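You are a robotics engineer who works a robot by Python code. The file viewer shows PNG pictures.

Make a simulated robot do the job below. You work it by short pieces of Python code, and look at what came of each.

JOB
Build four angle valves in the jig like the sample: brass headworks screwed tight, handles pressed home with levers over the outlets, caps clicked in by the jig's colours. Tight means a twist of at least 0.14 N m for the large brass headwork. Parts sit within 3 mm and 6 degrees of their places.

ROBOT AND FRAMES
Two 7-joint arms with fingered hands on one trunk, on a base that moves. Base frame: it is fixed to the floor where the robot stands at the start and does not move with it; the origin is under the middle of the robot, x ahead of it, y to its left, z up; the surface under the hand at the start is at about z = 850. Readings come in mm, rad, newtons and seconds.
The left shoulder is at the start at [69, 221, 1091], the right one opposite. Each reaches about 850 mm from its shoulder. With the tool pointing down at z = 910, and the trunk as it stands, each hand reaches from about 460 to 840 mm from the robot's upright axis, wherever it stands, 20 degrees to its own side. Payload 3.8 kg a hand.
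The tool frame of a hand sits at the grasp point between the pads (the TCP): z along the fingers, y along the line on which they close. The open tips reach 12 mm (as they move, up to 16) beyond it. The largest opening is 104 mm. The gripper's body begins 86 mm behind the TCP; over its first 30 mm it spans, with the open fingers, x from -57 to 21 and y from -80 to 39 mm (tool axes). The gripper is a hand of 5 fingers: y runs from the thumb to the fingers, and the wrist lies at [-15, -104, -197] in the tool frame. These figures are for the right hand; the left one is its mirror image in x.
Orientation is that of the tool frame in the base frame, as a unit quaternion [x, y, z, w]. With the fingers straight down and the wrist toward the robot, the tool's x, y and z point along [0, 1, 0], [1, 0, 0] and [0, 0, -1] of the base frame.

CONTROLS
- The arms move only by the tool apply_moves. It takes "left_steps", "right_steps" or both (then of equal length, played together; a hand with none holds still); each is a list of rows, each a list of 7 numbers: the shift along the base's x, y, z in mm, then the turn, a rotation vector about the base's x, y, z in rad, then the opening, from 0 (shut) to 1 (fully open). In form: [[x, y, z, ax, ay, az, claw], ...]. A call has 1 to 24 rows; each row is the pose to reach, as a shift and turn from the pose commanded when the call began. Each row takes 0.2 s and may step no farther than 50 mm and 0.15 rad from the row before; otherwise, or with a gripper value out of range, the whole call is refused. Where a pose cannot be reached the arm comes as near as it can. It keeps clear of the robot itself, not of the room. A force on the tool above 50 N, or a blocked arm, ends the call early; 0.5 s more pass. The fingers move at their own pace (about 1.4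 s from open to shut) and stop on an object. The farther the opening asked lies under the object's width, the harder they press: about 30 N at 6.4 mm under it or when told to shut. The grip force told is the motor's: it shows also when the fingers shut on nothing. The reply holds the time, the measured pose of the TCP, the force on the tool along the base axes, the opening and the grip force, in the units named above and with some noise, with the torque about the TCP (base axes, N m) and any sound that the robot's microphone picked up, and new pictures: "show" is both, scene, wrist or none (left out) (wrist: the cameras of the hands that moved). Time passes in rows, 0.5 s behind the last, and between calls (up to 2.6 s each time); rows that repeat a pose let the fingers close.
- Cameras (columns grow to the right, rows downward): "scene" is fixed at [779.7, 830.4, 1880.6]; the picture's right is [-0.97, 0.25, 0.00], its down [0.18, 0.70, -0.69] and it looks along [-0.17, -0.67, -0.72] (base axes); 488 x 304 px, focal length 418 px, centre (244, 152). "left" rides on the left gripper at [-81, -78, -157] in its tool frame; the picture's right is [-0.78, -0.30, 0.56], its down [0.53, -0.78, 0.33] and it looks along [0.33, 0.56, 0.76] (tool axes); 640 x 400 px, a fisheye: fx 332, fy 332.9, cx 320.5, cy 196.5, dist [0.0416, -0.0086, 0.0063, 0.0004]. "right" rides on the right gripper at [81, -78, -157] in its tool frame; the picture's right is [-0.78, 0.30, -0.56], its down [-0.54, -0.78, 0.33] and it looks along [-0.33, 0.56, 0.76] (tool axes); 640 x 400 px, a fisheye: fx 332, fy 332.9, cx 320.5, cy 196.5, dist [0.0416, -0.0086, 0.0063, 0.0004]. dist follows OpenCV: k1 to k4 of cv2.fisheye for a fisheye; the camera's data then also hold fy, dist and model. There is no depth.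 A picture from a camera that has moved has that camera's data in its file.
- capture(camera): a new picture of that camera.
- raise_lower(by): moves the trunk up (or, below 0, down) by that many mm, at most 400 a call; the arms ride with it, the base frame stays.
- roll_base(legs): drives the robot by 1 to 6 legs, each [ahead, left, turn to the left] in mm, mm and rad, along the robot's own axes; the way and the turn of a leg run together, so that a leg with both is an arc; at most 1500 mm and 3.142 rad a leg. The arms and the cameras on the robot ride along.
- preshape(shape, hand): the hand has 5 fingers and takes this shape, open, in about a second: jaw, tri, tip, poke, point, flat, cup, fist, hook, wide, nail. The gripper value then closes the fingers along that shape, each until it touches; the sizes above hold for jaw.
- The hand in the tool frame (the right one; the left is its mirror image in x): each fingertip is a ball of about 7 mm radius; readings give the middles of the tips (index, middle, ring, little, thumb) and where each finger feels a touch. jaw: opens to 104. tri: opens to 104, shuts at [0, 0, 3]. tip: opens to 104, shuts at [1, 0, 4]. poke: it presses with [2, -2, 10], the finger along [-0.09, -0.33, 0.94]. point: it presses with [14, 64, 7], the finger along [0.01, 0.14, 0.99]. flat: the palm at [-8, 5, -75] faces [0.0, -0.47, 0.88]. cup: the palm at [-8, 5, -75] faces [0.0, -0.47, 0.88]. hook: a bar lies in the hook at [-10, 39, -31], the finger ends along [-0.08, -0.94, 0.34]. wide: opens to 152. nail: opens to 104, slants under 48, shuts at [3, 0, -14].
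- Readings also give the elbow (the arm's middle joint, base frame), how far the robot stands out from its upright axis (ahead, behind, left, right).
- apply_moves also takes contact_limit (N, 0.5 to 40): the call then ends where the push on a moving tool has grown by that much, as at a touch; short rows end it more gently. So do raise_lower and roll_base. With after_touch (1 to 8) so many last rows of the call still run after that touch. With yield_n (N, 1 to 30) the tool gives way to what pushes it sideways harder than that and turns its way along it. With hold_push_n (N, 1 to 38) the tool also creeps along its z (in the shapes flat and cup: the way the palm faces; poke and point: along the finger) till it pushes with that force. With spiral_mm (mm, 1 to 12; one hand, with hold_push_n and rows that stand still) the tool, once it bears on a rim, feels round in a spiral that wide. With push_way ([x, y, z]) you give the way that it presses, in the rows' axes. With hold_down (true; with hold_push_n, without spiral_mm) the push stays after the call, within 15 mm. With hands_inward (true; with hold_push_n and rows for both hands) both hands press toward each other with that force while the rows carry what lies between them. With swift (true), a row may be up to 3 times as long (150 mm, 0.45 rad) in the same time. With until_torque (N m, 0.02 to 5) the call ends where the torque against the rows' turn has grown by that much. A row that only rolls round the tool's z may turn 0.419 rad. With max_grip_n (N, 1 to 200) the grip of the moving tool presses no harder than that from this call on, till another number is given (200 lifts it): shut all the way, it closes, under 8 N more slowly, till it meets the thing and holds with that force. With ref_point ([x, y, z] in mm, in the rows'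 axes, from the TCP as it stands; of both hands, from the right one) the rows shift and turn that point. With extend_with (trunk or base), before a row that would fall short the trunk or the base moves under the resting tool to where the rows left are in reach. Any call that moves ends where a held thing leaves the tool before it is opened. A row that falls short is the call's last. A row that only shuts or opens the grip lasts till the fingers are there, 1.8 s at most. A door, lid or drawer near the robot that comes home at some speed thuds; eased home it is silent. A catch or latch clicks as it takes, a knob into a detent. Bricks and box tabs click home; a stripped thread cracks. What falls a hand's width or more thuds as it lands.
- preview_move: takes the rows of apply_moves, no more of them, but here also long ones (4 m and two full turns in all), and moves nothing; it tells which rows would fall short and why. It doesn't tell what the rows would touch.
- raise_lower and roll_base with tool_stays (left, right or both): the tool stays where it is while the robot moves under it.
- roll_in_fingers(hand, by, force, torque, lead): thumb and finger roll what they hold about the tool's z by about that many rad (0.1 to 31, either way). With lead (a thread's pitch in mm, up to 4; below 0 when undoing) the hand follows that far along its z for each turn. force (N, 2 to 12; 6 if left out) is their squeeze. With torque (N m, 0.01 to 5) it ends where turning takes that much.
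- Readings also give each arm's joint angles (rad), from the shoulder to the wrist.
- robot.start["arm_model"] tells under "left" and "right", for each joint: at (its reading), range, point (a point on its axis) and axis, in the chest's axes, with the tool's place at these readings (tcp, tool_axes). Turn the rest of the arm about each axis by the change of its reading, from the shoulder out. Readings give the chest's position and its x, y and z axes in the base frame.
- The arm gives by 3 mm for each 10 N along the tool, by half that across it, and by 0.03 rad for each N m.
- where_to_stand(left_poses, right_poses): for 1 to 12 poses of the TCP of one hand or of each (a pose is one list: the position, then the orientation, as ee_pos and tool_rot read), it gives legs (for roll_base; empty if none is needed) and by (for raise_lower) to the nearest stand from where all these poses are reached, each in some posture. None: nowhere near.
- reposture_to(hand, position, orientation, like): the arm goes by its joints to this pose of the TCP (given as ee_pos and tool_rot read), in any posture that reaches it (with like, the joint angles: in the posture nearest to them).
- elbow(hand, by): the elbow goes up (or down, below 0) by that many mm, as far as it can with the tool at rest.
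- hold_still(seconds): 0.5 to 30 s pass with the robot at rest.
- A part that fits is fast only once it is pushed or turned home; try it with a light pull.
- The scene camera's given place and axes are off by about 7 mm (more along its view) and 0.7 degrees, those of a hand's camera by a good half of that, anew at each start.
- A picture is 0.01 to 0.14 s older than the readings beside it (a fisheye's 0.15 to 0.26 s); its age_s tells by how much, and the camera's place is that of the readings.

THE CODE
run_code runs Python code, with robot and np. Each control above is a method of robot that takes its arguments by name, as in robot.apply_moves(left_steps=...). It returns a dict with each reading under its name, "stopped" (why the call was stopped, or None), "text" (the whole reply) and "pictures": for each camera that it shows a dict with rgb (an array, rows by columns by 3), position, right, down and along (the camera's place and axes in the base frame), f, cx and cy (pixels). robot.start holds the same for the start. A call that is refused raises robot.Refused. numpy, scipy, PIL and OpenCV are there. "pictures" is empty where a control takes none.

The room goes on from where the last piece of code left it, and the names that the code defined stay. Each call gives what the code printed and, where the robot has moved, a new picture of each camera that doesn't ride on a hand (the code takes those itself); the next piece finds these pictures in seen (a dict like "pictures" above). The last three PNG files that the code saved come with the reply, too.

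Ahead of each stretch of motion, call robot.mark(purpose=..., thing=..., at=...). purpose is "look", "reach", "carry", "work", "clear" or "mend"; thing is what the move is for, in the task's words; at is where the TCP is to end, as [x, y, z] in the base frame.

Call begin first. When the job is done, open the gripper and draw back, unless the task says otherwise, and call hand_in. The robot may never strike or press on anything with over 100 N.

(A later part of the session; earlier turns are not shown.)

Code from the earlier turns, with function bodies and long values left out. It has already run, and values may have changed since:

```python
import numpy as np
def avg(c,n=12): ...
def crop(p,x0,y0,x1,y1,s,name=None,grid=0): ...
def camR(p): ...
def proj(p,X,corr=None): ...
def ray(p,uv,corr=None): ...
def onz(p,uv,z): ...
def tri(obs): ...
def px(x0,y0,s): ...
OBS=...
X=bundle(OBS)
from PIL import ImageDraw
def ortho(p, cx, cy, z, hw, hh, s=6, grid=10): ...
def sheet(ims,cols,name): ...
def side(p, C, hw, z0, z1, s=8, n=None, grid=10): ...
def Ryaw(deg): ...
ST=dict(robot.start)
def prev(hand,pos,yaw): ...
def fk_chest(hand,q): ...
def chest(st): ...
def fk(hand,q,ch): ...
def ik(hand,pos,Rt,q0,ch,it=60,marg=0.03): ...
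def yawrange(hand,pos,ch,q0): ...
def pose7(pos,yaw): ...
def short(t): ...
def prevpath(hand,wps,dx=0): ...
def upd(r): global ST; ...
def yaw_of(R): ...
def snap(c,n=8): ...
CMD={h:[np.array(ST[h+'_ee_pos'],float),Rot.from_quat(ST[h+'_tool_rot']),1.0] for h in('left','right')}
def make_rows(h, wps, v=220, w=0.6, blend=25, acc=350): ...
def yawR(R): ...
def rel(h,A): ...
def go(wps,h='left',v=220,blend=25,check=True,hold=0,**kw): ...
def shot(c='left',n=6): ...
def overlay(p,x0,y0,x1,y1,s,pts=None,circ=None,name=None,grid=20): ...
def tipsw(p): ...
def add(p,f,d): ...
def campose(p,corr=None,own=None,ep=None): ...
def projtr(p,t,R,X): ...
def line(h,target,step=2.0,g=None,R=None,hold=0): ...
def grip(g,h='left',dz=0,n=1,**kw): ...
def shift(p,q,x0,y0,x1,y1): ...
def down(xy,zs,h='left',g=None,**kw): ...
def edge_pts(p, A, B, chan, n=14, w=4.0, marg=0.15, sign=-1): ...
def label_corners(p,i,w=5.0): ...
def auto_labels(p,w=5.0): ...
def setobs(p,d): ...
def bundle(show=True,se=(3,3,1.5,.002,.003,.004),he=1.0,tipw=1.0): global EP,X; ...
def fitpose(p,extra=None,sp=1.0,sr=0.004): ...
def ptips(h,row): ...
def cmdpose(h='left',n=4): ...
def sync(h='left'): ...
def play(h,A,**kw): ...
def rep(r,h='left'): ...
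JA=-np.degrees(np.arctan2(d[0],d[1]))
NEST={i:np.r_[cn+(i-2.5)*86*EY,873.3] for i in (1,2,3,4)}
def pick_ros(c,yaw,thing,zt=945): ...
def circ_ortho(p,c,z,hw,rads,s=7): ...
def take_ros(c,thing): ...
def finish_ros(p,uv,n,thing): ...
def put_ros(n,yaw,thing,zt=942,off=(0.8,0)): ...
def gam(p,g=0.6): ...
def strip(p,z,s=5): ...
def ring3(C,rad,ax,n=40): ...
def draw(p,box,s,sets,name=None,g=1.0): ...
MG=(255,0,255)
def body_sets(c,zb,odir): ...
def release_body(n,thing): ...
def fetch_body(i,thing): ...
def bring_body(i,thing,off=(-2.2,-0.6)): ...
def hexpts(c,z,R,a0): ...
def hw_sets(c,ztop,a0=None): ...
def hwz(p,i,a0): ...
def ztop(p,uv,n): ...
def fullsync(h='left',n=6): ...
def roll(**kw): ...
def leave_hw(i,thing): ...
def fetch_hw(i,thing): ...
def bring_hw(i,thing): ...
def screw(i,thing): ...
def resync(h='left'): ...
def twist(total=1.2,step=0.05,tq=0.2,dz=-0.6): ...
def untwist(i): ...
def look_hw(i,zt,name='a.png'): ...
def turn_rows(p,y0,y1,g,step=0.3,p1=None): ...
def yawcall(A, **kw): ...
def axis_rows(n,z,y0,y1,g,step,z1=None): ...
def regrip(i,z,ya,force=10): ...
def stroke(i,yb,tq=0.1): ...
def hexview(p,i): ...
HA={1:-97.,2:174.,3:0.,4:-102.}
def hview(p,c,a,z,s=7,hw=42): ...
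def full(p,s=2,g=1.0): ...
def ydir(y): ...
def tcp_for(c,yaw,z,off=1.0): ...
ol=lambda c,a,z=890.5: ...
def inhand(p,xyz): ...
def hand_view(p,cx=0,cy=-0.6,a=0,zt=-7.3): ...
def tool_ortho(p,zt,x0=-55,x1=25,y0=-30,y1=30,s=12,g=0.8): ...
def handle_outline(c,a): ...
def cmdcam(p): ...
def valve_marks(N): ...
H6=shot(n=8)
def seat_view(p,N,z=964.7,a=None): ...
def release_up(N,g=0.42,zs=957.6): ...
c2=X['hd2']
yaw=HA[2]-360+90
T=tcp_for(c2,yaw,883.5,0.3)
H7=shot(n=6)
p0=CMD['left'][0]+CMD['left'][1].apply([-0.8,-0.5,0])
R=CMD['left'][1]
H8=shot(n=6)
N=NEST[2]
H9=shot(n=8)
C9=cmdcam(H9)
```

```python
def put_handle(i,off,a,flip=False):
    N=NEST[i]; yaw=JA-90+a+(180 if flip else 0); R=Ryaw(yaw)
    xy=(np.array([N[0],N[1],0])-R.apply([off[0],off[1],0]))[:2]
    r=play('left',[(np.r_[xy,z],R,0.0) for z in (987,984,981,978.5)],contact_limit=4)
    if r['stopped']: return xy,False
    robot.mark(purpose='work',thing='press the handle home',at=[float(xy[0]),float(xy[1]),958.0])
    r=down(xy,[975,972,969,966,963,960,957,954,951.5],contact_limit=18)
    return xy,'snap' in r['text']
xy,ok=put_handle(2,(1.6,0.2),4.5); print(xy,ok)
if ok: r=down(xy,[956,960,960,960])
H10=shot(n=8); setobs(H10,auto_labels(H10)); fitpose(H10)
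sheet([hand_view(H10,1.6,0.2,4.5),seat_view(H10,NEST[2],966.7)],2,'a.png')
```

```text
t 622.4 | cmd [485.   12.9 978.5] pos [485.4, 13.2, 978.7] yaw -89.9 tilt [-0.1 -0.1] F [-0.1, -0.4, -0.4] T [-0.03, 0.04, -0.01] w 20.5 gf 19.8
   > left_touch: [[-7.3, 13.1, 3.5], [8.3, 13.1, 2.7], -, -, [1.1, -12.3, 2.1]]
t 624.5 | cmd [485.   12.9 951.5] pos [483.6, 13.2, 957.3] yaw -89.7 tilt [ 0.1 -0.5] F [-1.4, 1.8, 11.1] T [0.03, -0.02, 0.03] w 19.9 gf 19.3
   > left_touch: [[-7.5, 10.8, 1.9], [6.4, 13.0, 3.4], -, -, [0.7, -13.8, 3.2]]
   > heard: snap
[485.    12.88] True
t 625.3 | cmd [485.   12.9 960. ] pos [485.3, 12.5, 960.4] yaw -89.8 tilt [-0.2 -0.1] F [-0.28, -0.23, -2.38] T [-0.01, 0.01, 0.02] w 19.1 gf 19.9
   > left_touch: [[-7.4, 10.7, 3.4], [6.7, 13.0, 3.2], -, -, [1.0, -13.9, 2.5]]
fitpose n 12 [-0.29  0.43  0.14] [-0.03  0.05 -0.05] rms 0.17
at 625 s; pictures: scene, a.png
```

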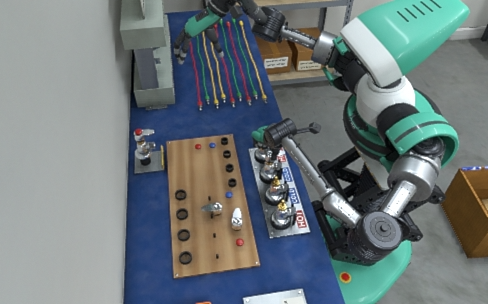

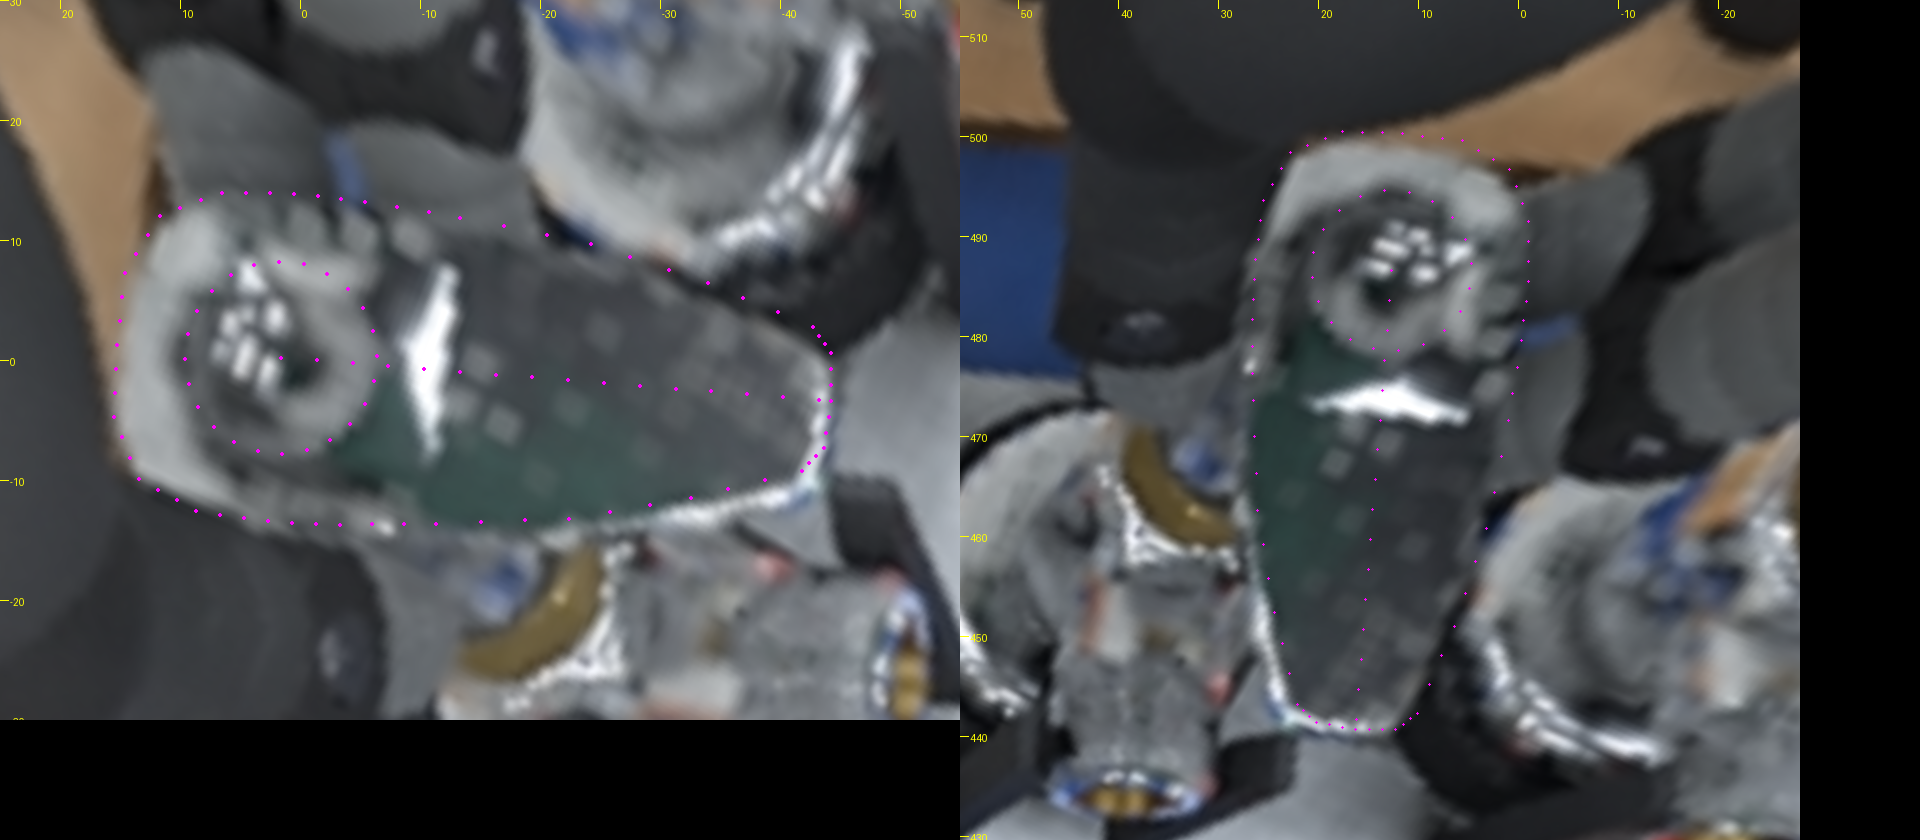

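```python
print([X['hw%d'%i].round() for i in (1,2,3,4)])
robot.mark(purpose='clear',thing='handle on the second valve',at=[float(xy[0]),float(xy[1]),990.0])
r=release_up(xy)
c4=X['hd4']; yaw=-12.5
T=tcp_for(c4,yaw,883.5,0.0)
robot.mark(purpose='reach',thing='handle for the third valve',at=[float(v) for v in T])
r=go([([xy[0],xy[1],992],None,None),([555,75,994],-58,None),([T[0]-4,T[1]-6,930],yaw,0.42),(np.r_[T[:2],908],yaw,0.41),(T,yaw,0.40)],v=200,blend=12,hold=2)
H11=shot(n=6)
sheet([hand_view(H11,0,0,3.0)],1,'a.png'); full(H11).save('b.png')
```

```text
[array([ 590., -170.,  906.]), array([ 595., -109.,  906.]), array([600., -47., 907.]), array([606.,  16., 906.])]
t 627.1 | cmd [485.   12.9 957.6] pos [484.6, 12.2, 957.4] yaw -89.8 tilt [-0.1 -0.1] F [0.4, 0.6, -1.1] T [0.0, 0.03, 0.01] w 44.2 gf 0.0
t 631.0 | cmd [628.4 173.5 883.5] pos [629.1, 174.2, 883.0] yaw -12.2 tilt [ 0.3 -0. ] F [0.08, 0.12, -0.24] T [0.0, 0.02, 0.01] w 42.6 gf 0.1
at 631 s; pictures: scene, a.png, b.png
```

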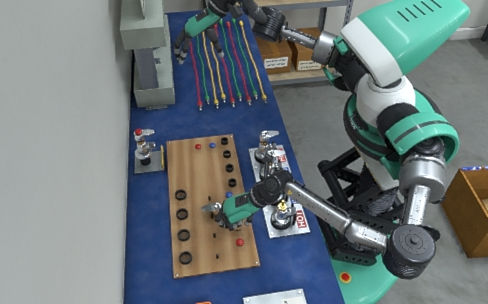

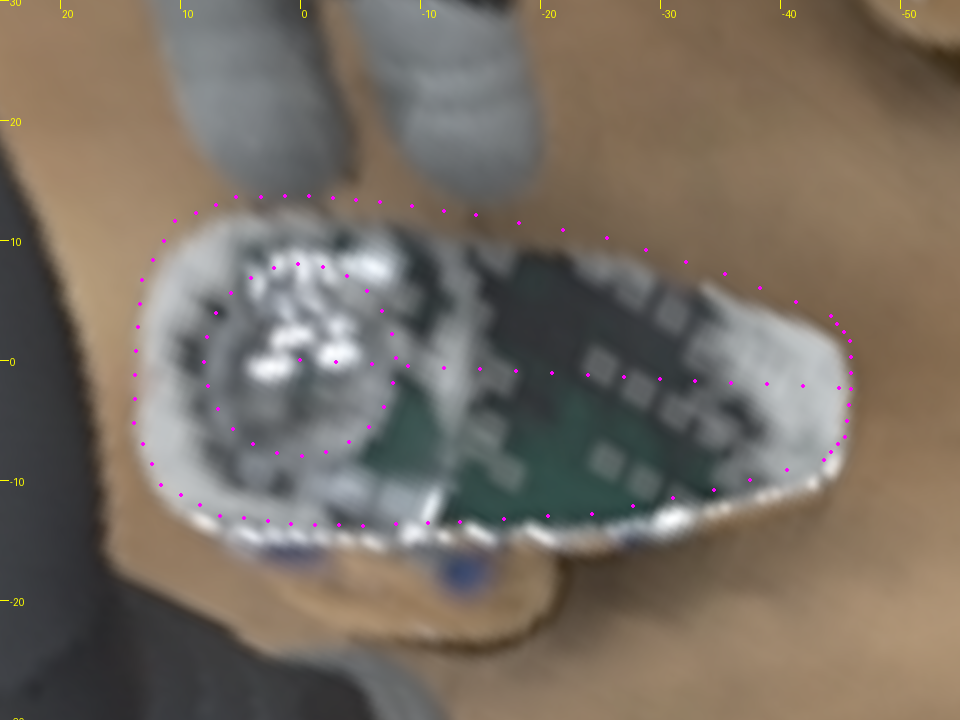

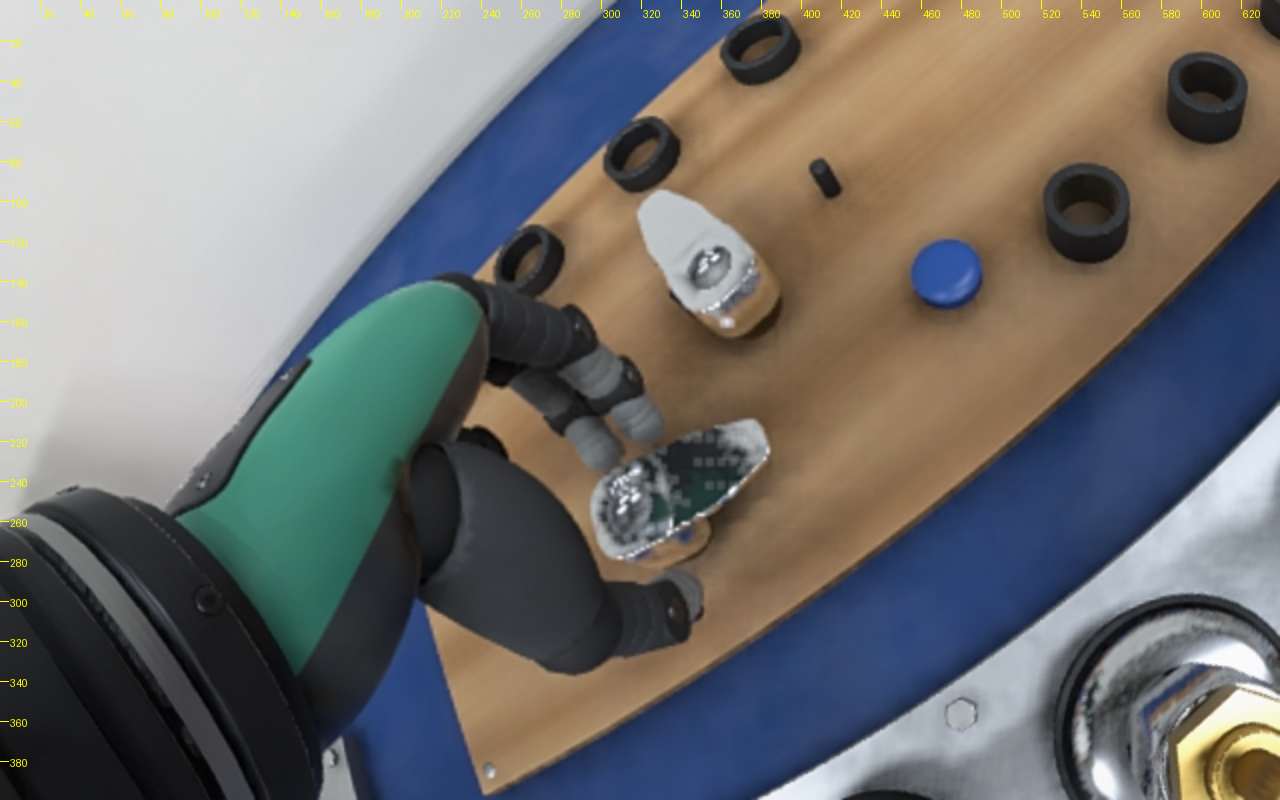

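```python
p0=CMD['left'][0]+CMD['left'][1].apply([-0.3,-0.7,0]); R=CMD['left'][1]
r=play('left',[(p0,R,0.35),(p0,R,0.0),(p0,R,0.0),(p0,R,0.0)],max_grip_n=20)
H12=shot(n=6)
assert 17<ST['left_grip_width']<26
N=NEST[3]
robot.mark(purpose='carry',thing='handle onto the third valve',at=[float(N[0]),float(N[1]),958.0])
r=go([(np.r_[p0[:2],915],None,None),([610,162,975],-30,None),([545,127,1004],-70,None),([N[0],N[1],1002],-90,None),([N[0],N[1],990],-90,None)],v=200,blend=15,hold=2)
H13=shot(n=8); C13=cmdcam(H13)
sheet([hand_view(H12,0,0,3.0),hand_view(H13,0,0,4.5),draw(C13,(330,235,410,305),10,valve_marks(N),g=0.8)],2,'a.png')
```

```text
t 632.9 | cmd [627.6 173.4 883.5] pos [628.4, 172.2, 883.7] yaw -12.2 tilt [ 0.3 -0. ] F [0.24, -0.06, -0.26] T [0.01, -0.02, 0.02] w 26.5 gf 13.6
   > left_touch: [[-5.6, 14.6, 2.2], [7.2, 16.4, 2.0], -, -, [0.1, -10.5, 0.9]]
Traceback (most recent call last):
  File "code113", line 4, in <module>
    assert 17<ST['left_grip_width']<26
           ^^^^^^^^^^^^^^^^^^^^^^^^^^^
AssertionError
at 633 s; pictures: scene
```

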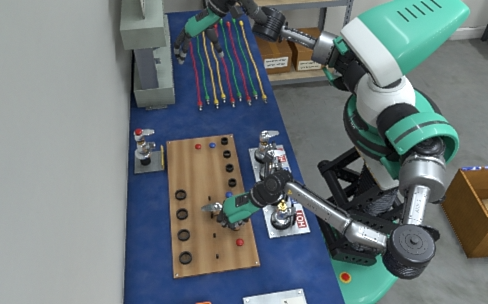

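```python
H12b=shot(n=6); print(H12['tips'])
sheet([hand_view(H12,0,0,3.0),hand_view(H12b,0,0,3.0)],2,'a.png')
```

```text
[[ -8.7  18.6   3.6]
 [  9.1  20.2   3.9]
 [ 24.2  -7.5 -63.4]
 [ 35.8  -7.1 -68.5]
 [ -1.1 -15.9   2. ]]
at 633 s; pictures: a.png
```

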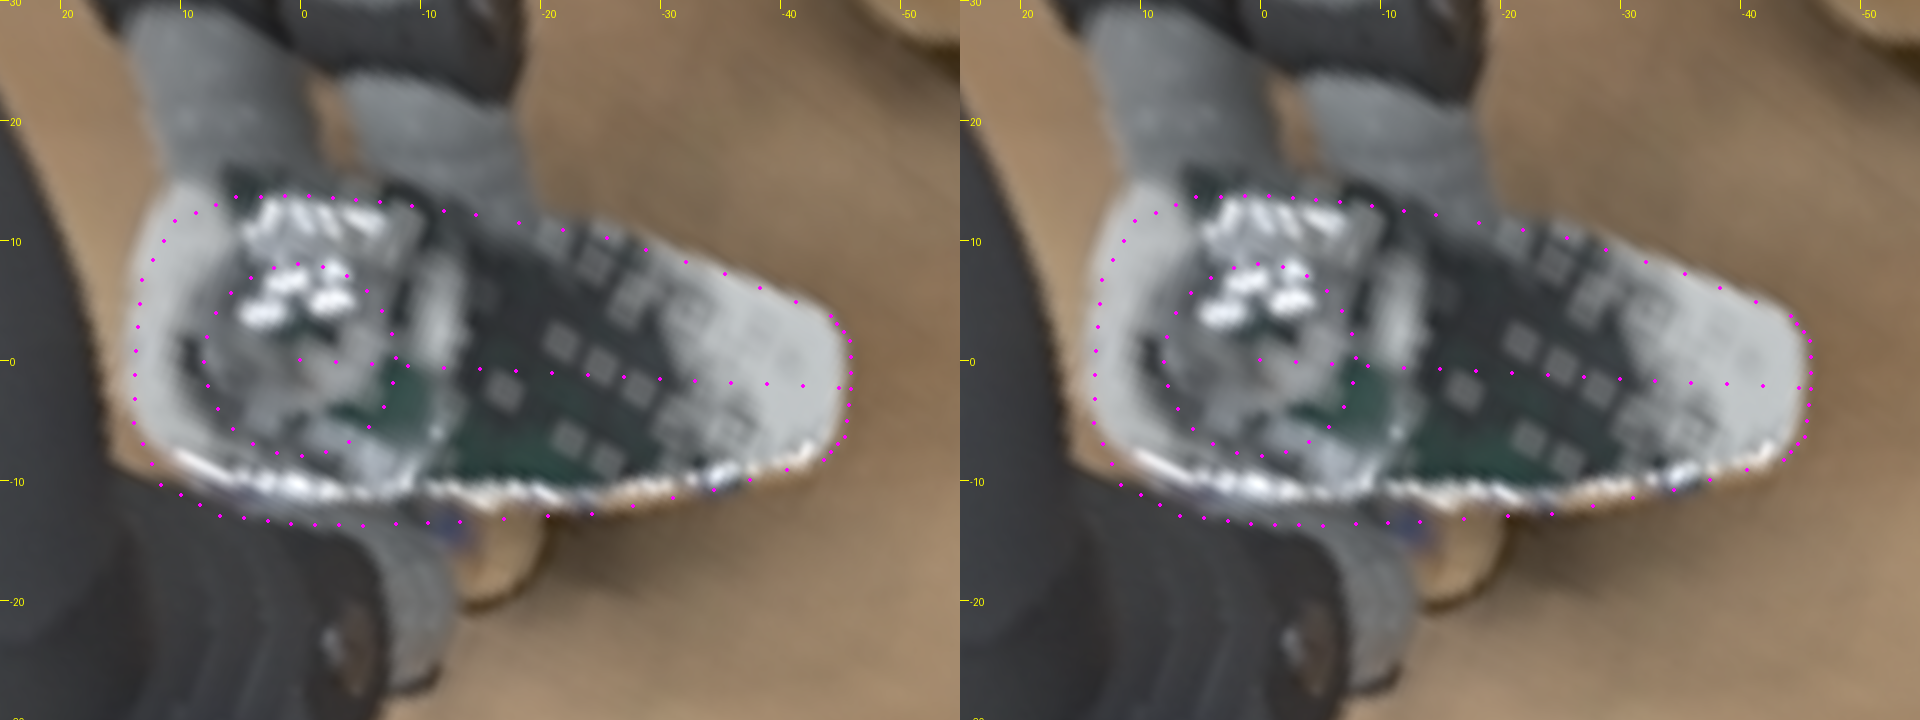

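View /workdir/runs/start0/a.png

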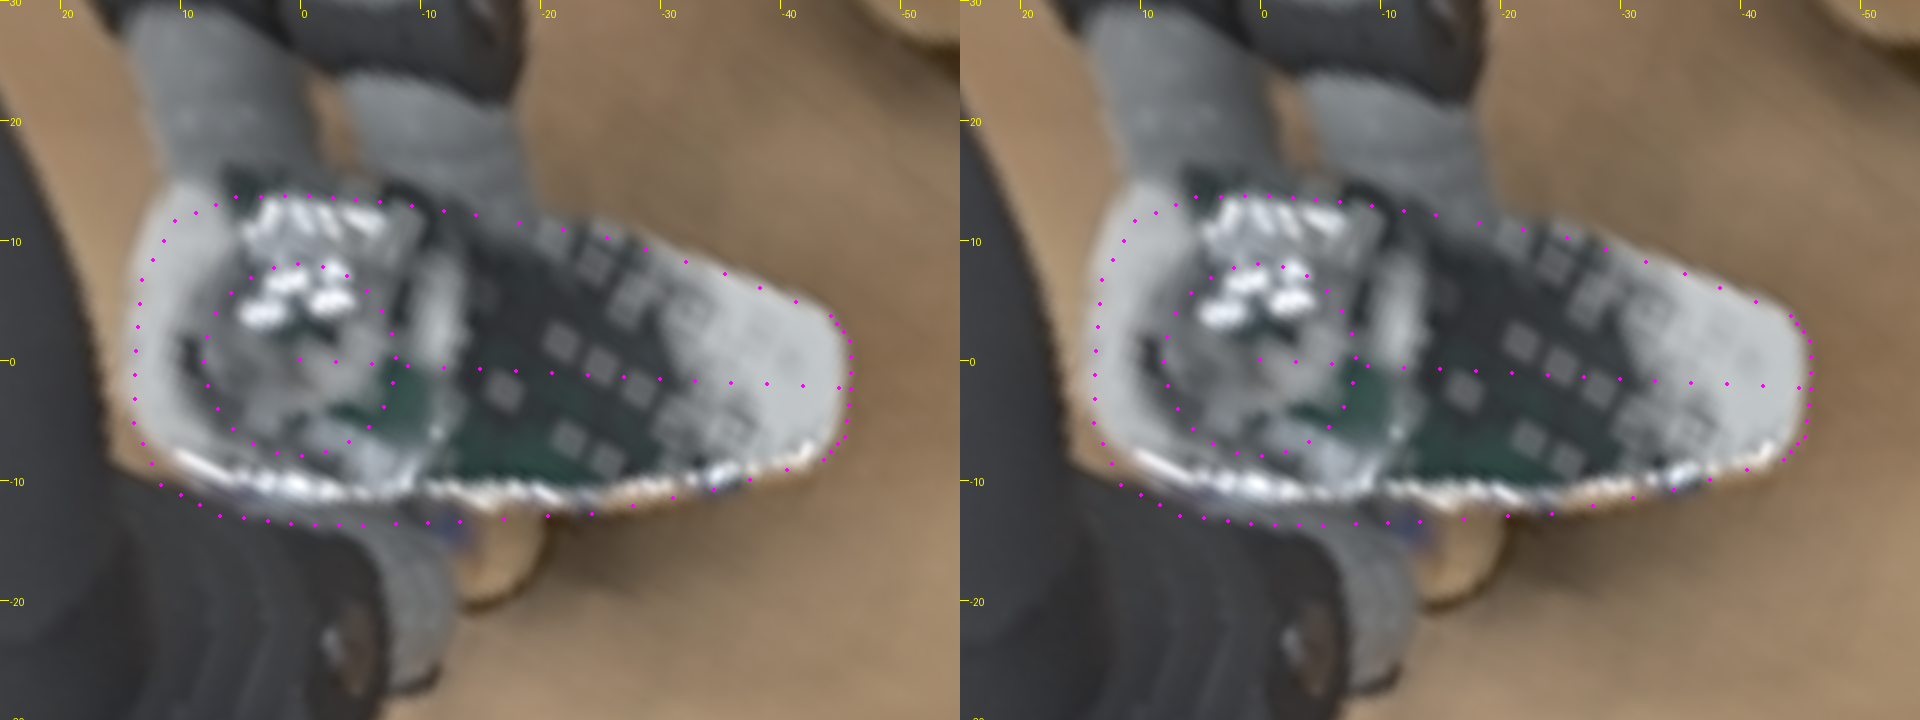

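```python
N=NEST[3]
robot.mark(purpose='carry',thing='handle onto the third valve',at=[float(N[0]),float(N[1]),958.0])
r=go([(np.r_[p0[:2],915],None,None),([610,162,975],-30,None),([545,127,1004],-70,None),([N[0],N[1],1002],-89.5,None),([N[0],N[1],990],-89.5,None)],v=200,blend=15,hold=2)
H13=shot(n=8); C13=cmdcam(H13); print(H13['tips'])
sheet([hand_view(H13,0.5,1.5,5),draw(C13,(330,235,410,305),10,valve_marks(N),g=0.8)],2,'a.png')
```

```text
t 636.6 | cmd [493.3  98.4 990. ] pos [493.2, 98.4, 989.9] yaw -89.1 tilt [-0.1 -0.5] F [-0.08, 0.18, -0.62] T [0.0, -0.03, 0.02] w 23.5 gf 20.8
   > left_touch: [[-6.3, 13.7, 3.1], [8.0, 15.1, 2.9], -, -, [0.8, -10.8, 0.7]]
[[ -8.7  18.3   3.9]
 [  9.8  20.5   3.8]
 [ 24.6  -3.8 -66.5]
 [ 36.7  -5.6 -70.1]
 [ -1.1 -15.9   2. ]]
at 637 s; pictures: scene, a.png
```

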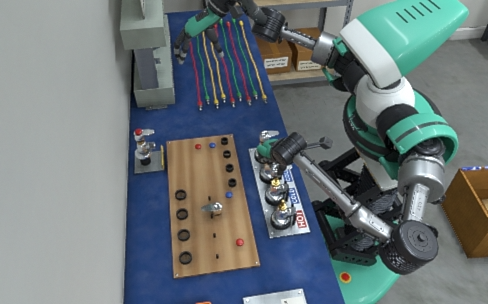

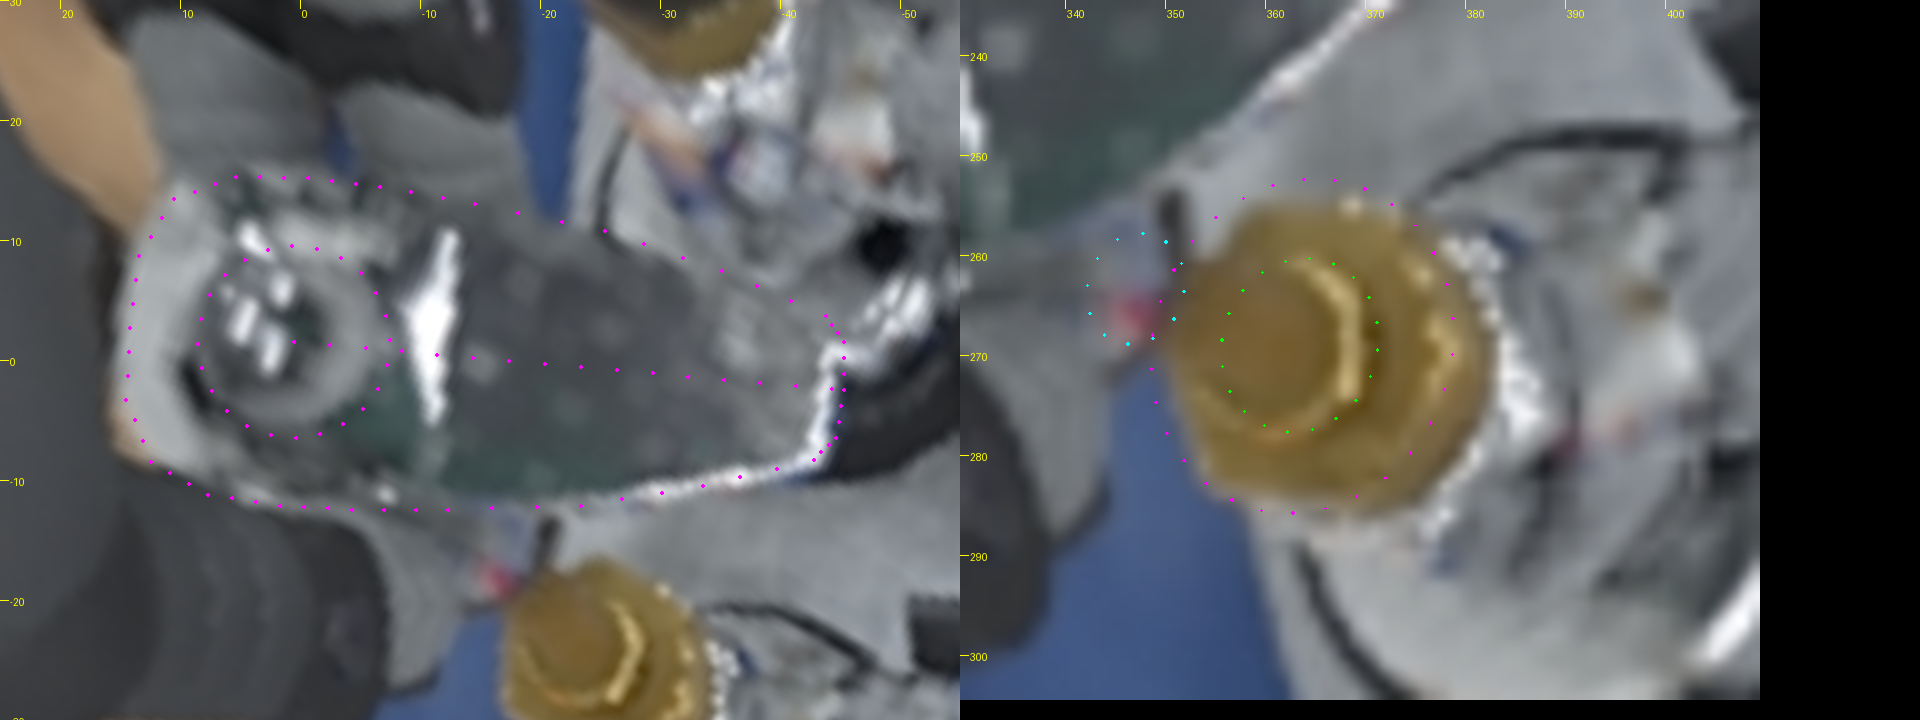

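```python
xy,ok=put_handle(3,(1.0,2.0),6.0); print(xy,ok)
if ok: r=down(xy,[956,960,960,960])
H14=shot(n=8); setobs(H14,auto_labels(H14)); fitpose(H14)
sheet([hand_view(H14,1.2,2.0,6),seat_view(H14,NEST[3],966.7)],2,'a.png')
```

```text
t 638.0 | cmd [492.3 100.4 978.5] pos [493.3, 101.4, 979.3] yaw -88.4 tilt [-0.1 -0.6] F [-0.3, -0.4, -1.5] T [0.0, 0.03, -0.02] w 23.5 gf 20.2
   > left_touch: [[-6.2, 14.0, 3.1], [7.9, 16.0, 3.8], -, -, [-0.6, -11.1, 1.2]]
t 640.2 | cmd [492.3 100.4 951.5] pos [491.6, 99.4, 957.5] yaw -88.3 tilt [ 0.4 -0.7] F [-1.2, 1.7, 13.6] T [-0.03, -0.02, 0.0] w 22.8 gf 19.6
   > left_touch: [[-6.3, 14.2, 3.2], [6.5, 15.3, 3.0], -, -, [1.6, -10.9, 3.3]]
   > heard: snap
[492.25 100.39] True
t 641.0 | cmd [492.3 100.4 960. ] pos [492.2, 100.6, 959.8] yaw -88.4 tilt [-0.1 -0.6] F [-0.07, -0.33, -1.9] T [0.02, 0.01, -0.02] w 22.8 gf 20.1
   > left_touch: [[-6.0, 14.2, 2.8], [7.1, 16.5, 3.0], -, -, [1.6, -10.5, 0.8]]
fitpose n 16 [-0.6  -0.5  -0.75] [0.07 0.13 0.13] rms 1.14
at 641 s; pictures: scene, a.png
```

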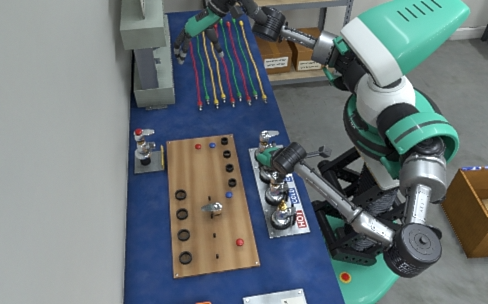

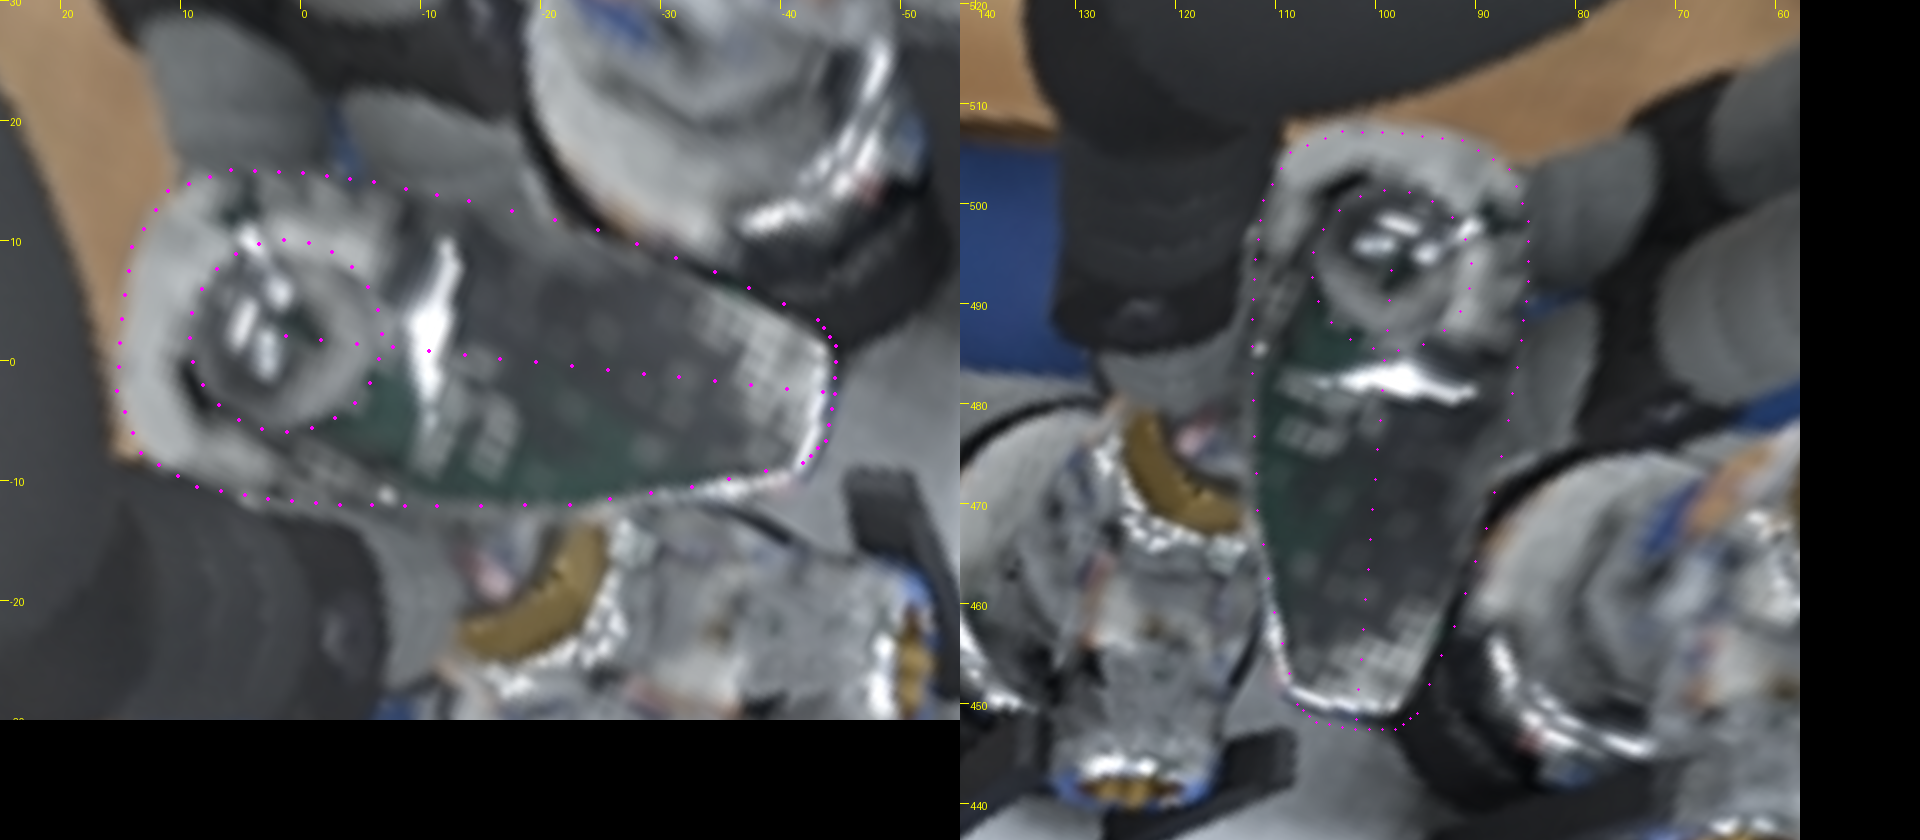

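```python
for n in OBS: OBS[n]=[(q,uv) for q,uv in OBS[n] if q is not H14]
c3=X['hd3']
sheet([hview(H7,c3,-1.5,890.5,s=10,hw=38),hview(H11,c3,-1.5,890.5,s=10,hw=38)],2,'a.png')
N=NEST[4]
def pv(poses):
    A=[(np.array(p,float),Ryaw(y),0.4) for p,y in poses]
    return robot.preview_move(left_steps=rel('left',A))['text']
print(pv([([492,100,992],-88),([672,109,930],-87.5),([672,109,883],-87.5),([672,109,930],-87.5),([640,125,980],-45),([590,150,1003],0),([540,170,1003],45),([500,184,1003],91),([500,184,950],91)]))
```

```text
every row is in reach
left fingertips at the last pose, as now bent (base frame): [[509.0, 201.0, 947.0], [492.0, 204.0, 947.0], [475.0, 179.0, 1016.0], [463.0, 177.0, 1020.0], [500.0, 168.0, 948.0]]
at 641 s; pictures: scene, a.png
```

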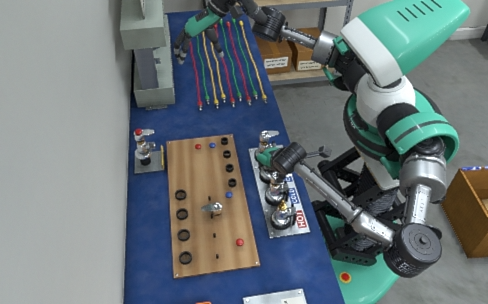

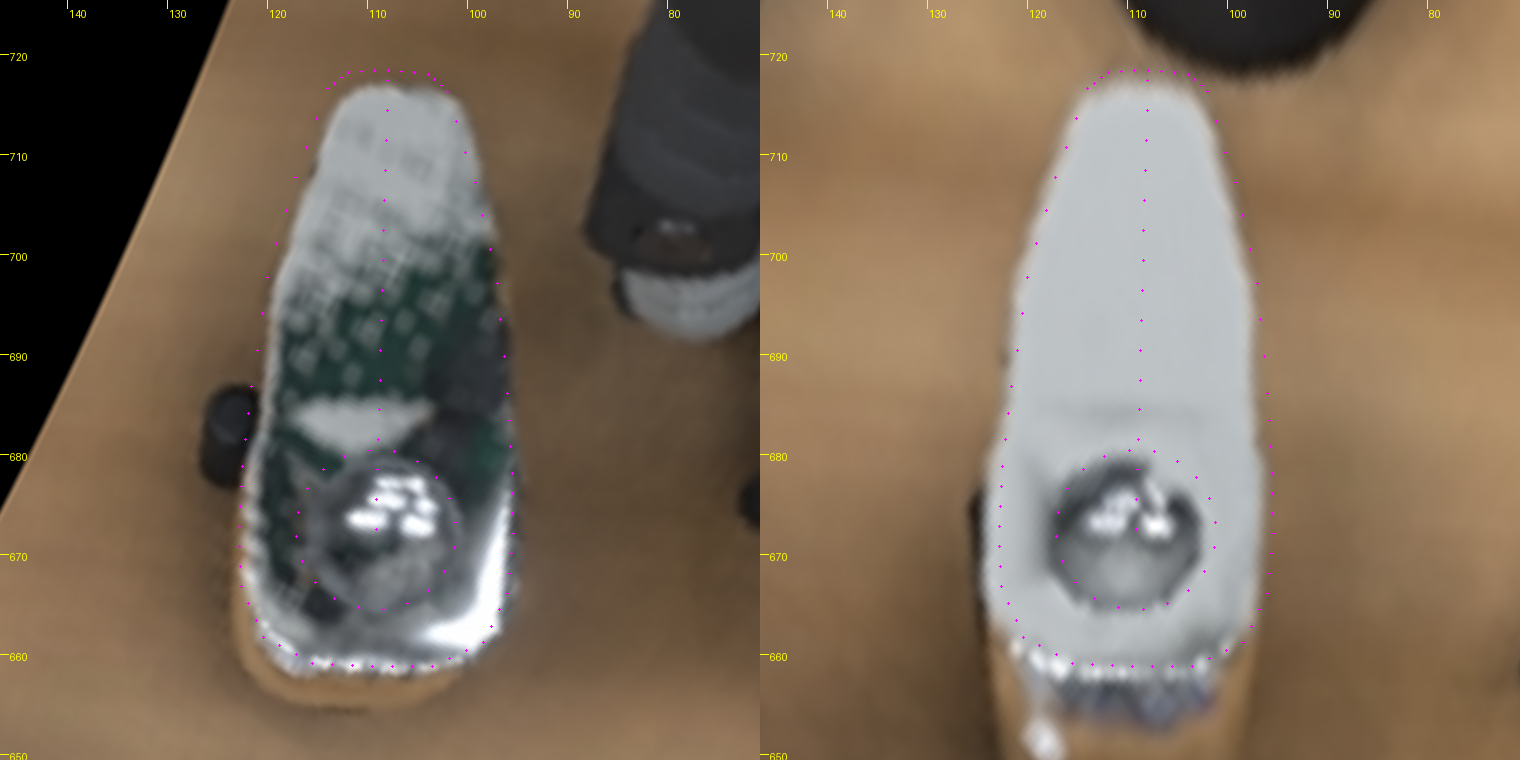

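```python
robot.mark(purpose='clear',thing='handle on the third valve',at=[float(xy[0]),float(xy[1]),990.0])
r=release_up(xy)
c3=np.array([672.0,109.3,890.5]); yaw=-88.2
T=tcp_for(c3,yaw,883.5,0.0)
robot.mark(purpose='reach',thing='handle for the left valve',at=[float(v) for v in T])
r=go([([xy[0],xy[1],992],None,None),([555,103,992],yaw,None),([T[0]-8,T[1],928],yaw,0.42),(np.r_[T[:2],906],yaw,0.41),(T,yaw,0.40)],v=200,blend=12,hold=2)
H15=shot(n=8)
def hand_view2(p,cx=0,cy=0,a=0,zt=-7.3):
    im,f=tool_ortho(p,zt,x0=-25,x1=50,s=13); d=ImageDraw.Draw(im)
    for q in np.r_[handle_outline([cx,cy],a),ring3([cx,cy,0],8,[0,0,1],24)[:,:2]]:
        u,v=f(*q); d.ellipse([u-1.5,v-1.5,u+1.5,v+1.5],fill=MG)
    return im
sheet([hand_view2(H15,0,0,4.0)],1,'a.png'); full(H15).save('b.png')
```

```text
t 642.7 | cmd [492.3 100.4 957.6] pos [493.1, 101.6, 958.0] yaw -88.4 tilt [-0.1 -0.6] F [-0.3, -0.7, 0.3] T [0.0, 0.0, 0.02] w 45.3 gf 0.0
t 645.4 | cmd [672.  109.3 883.5] pos [671.6, 108.4, 884.4] yaw -88.1 tilt [ 0.1 -0.2] F [0.08, -0.15, -0.38] T [-0.01, 0.01, -0.01] w 41.3 gf 0.0
at 645 s; pictures: scene, a.png, b.png
```

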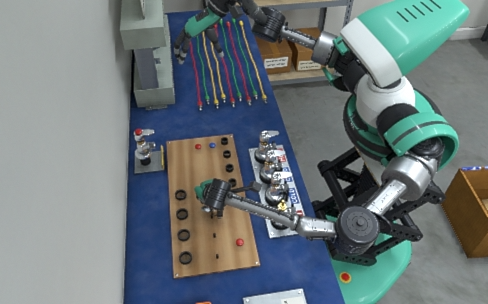

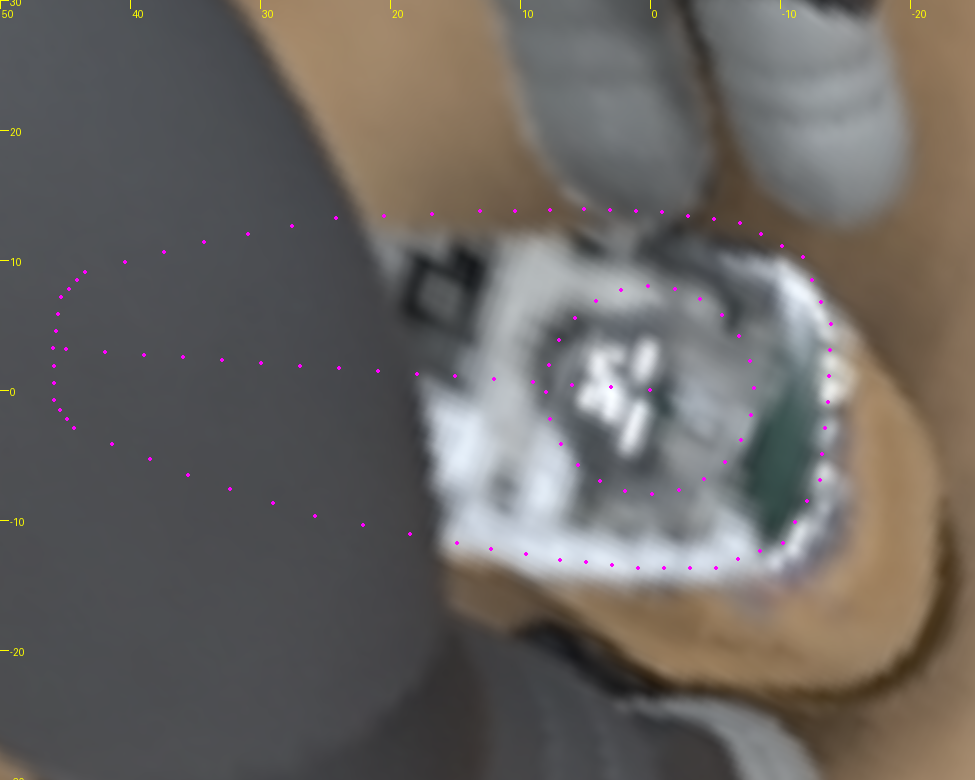

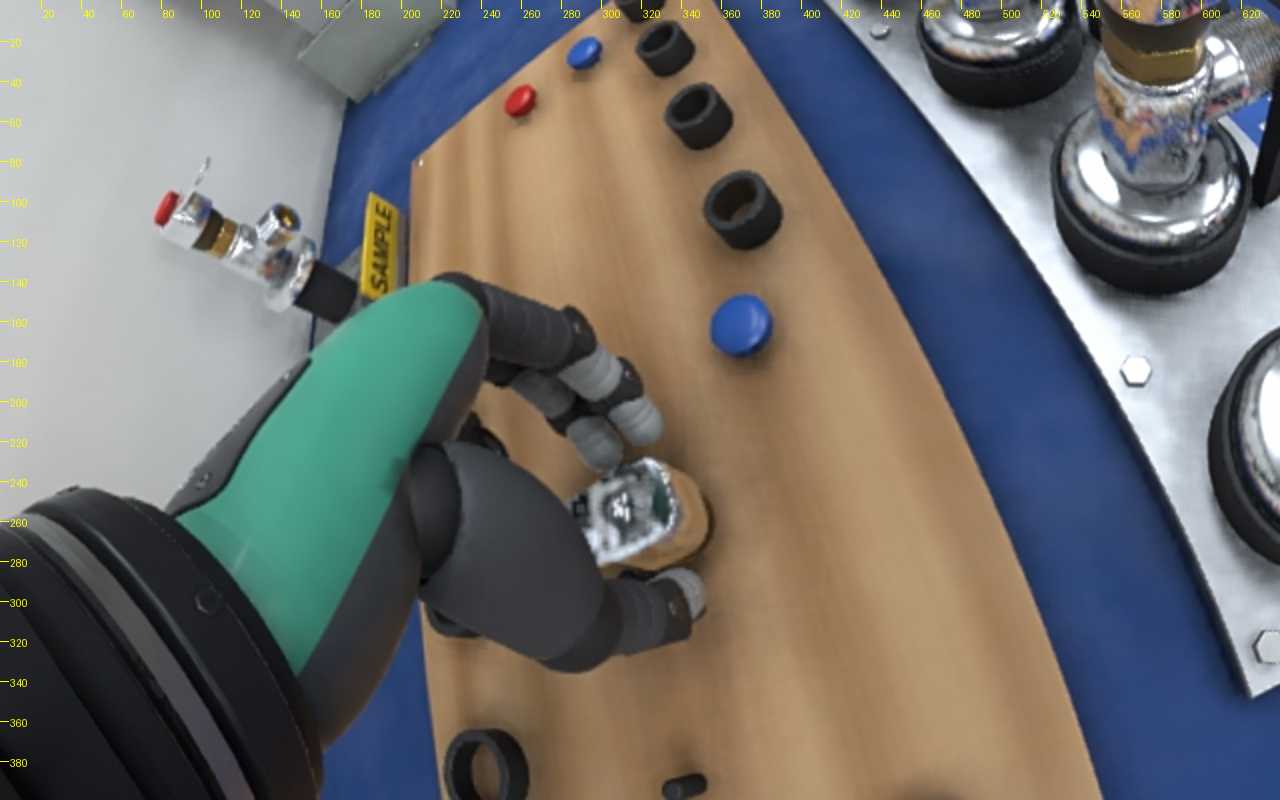

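```python
p0=CMD['left'][0]+CMD['left'][1].apply([-0.3,-0.5,0]); R=CMD['left'][1]
r=play('left',[(p0,R,0.35),(p0,R,0.0),(p0,R,0.0),(p0,R,0.0)],max_grip_n=20)
H16=shot(n=8); print(H16['tips'])
assert 17<ST['left_grip_width']<29
N=NEST[4]
robot.mark(purpose='carry',thing='handle onto the left valve',at=[float(N[0]),float(N[1]),958.0])
r=go([(np.r_[p0[:2],912],None,None),([645,125,975],-35,None),([570,160,1004],35,None),([N[0],N[1],1002],90,None),([N[0],N[1],990],90,None)],v=200,blend=15,hold=2)
H17=shot(n=8); C17=cmdcam(H17); print(H17['tips'])
sheet([hand_view2(H16,0,0,4),hand_view2(H17,0,0,4),draw(C17,(330,235,410,305),10,valve_marks(N),g=0.8)],2,'a.png'); full(H17).save('b.png')
```

```text
t 647.2 | cmd [671.7 109.8 883.5] pos [672.5, 108.6, 884.0] yaw -88.1 tilt [ 0.1 -0.2] F [0.27, -0.08, -0.03] T [0.01, 0.05, 0.0] w 25.9 gf 8.6
   > left_touch: [[-6.1, 11.0, 2.7], [6.5, 12.8, 1.1], -, -, [0.5, -14.2, 1.3]]
[[ -9.5  14.1   4.2]
 [  8.4  17.6   1.4]
 [ 25.3  -6.4 -55.7]
 [ 37.8  -8.1 -62.9]
 [ -0.2 -20.1   1.8]]
t 654.4 | cmd [500.  184.2 990. ] pos [501.4, 183.2, 991.4] yaw 90.1 tilt [0.1 0. ] F [0.03, -0.36, -1.09] T [0.01, 0.04, -0.02] w 18.9 gf 20.2
   > left_touch: [[-6.6, 8.9, 2.9], [7.6, 11.8, 1.6], -, -, [0.5, -15.5, 1.7]]
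[[ -9.1  12.1   4.3]
 [  8.6  17.2   3.1]
 [ 25.   -4.2 -65.8]
 [ 38.   -4.9 -70.7]
 [  0.5 -18.5   3.4]]
at 654 s; pictures: scene, a.png, b.png
```

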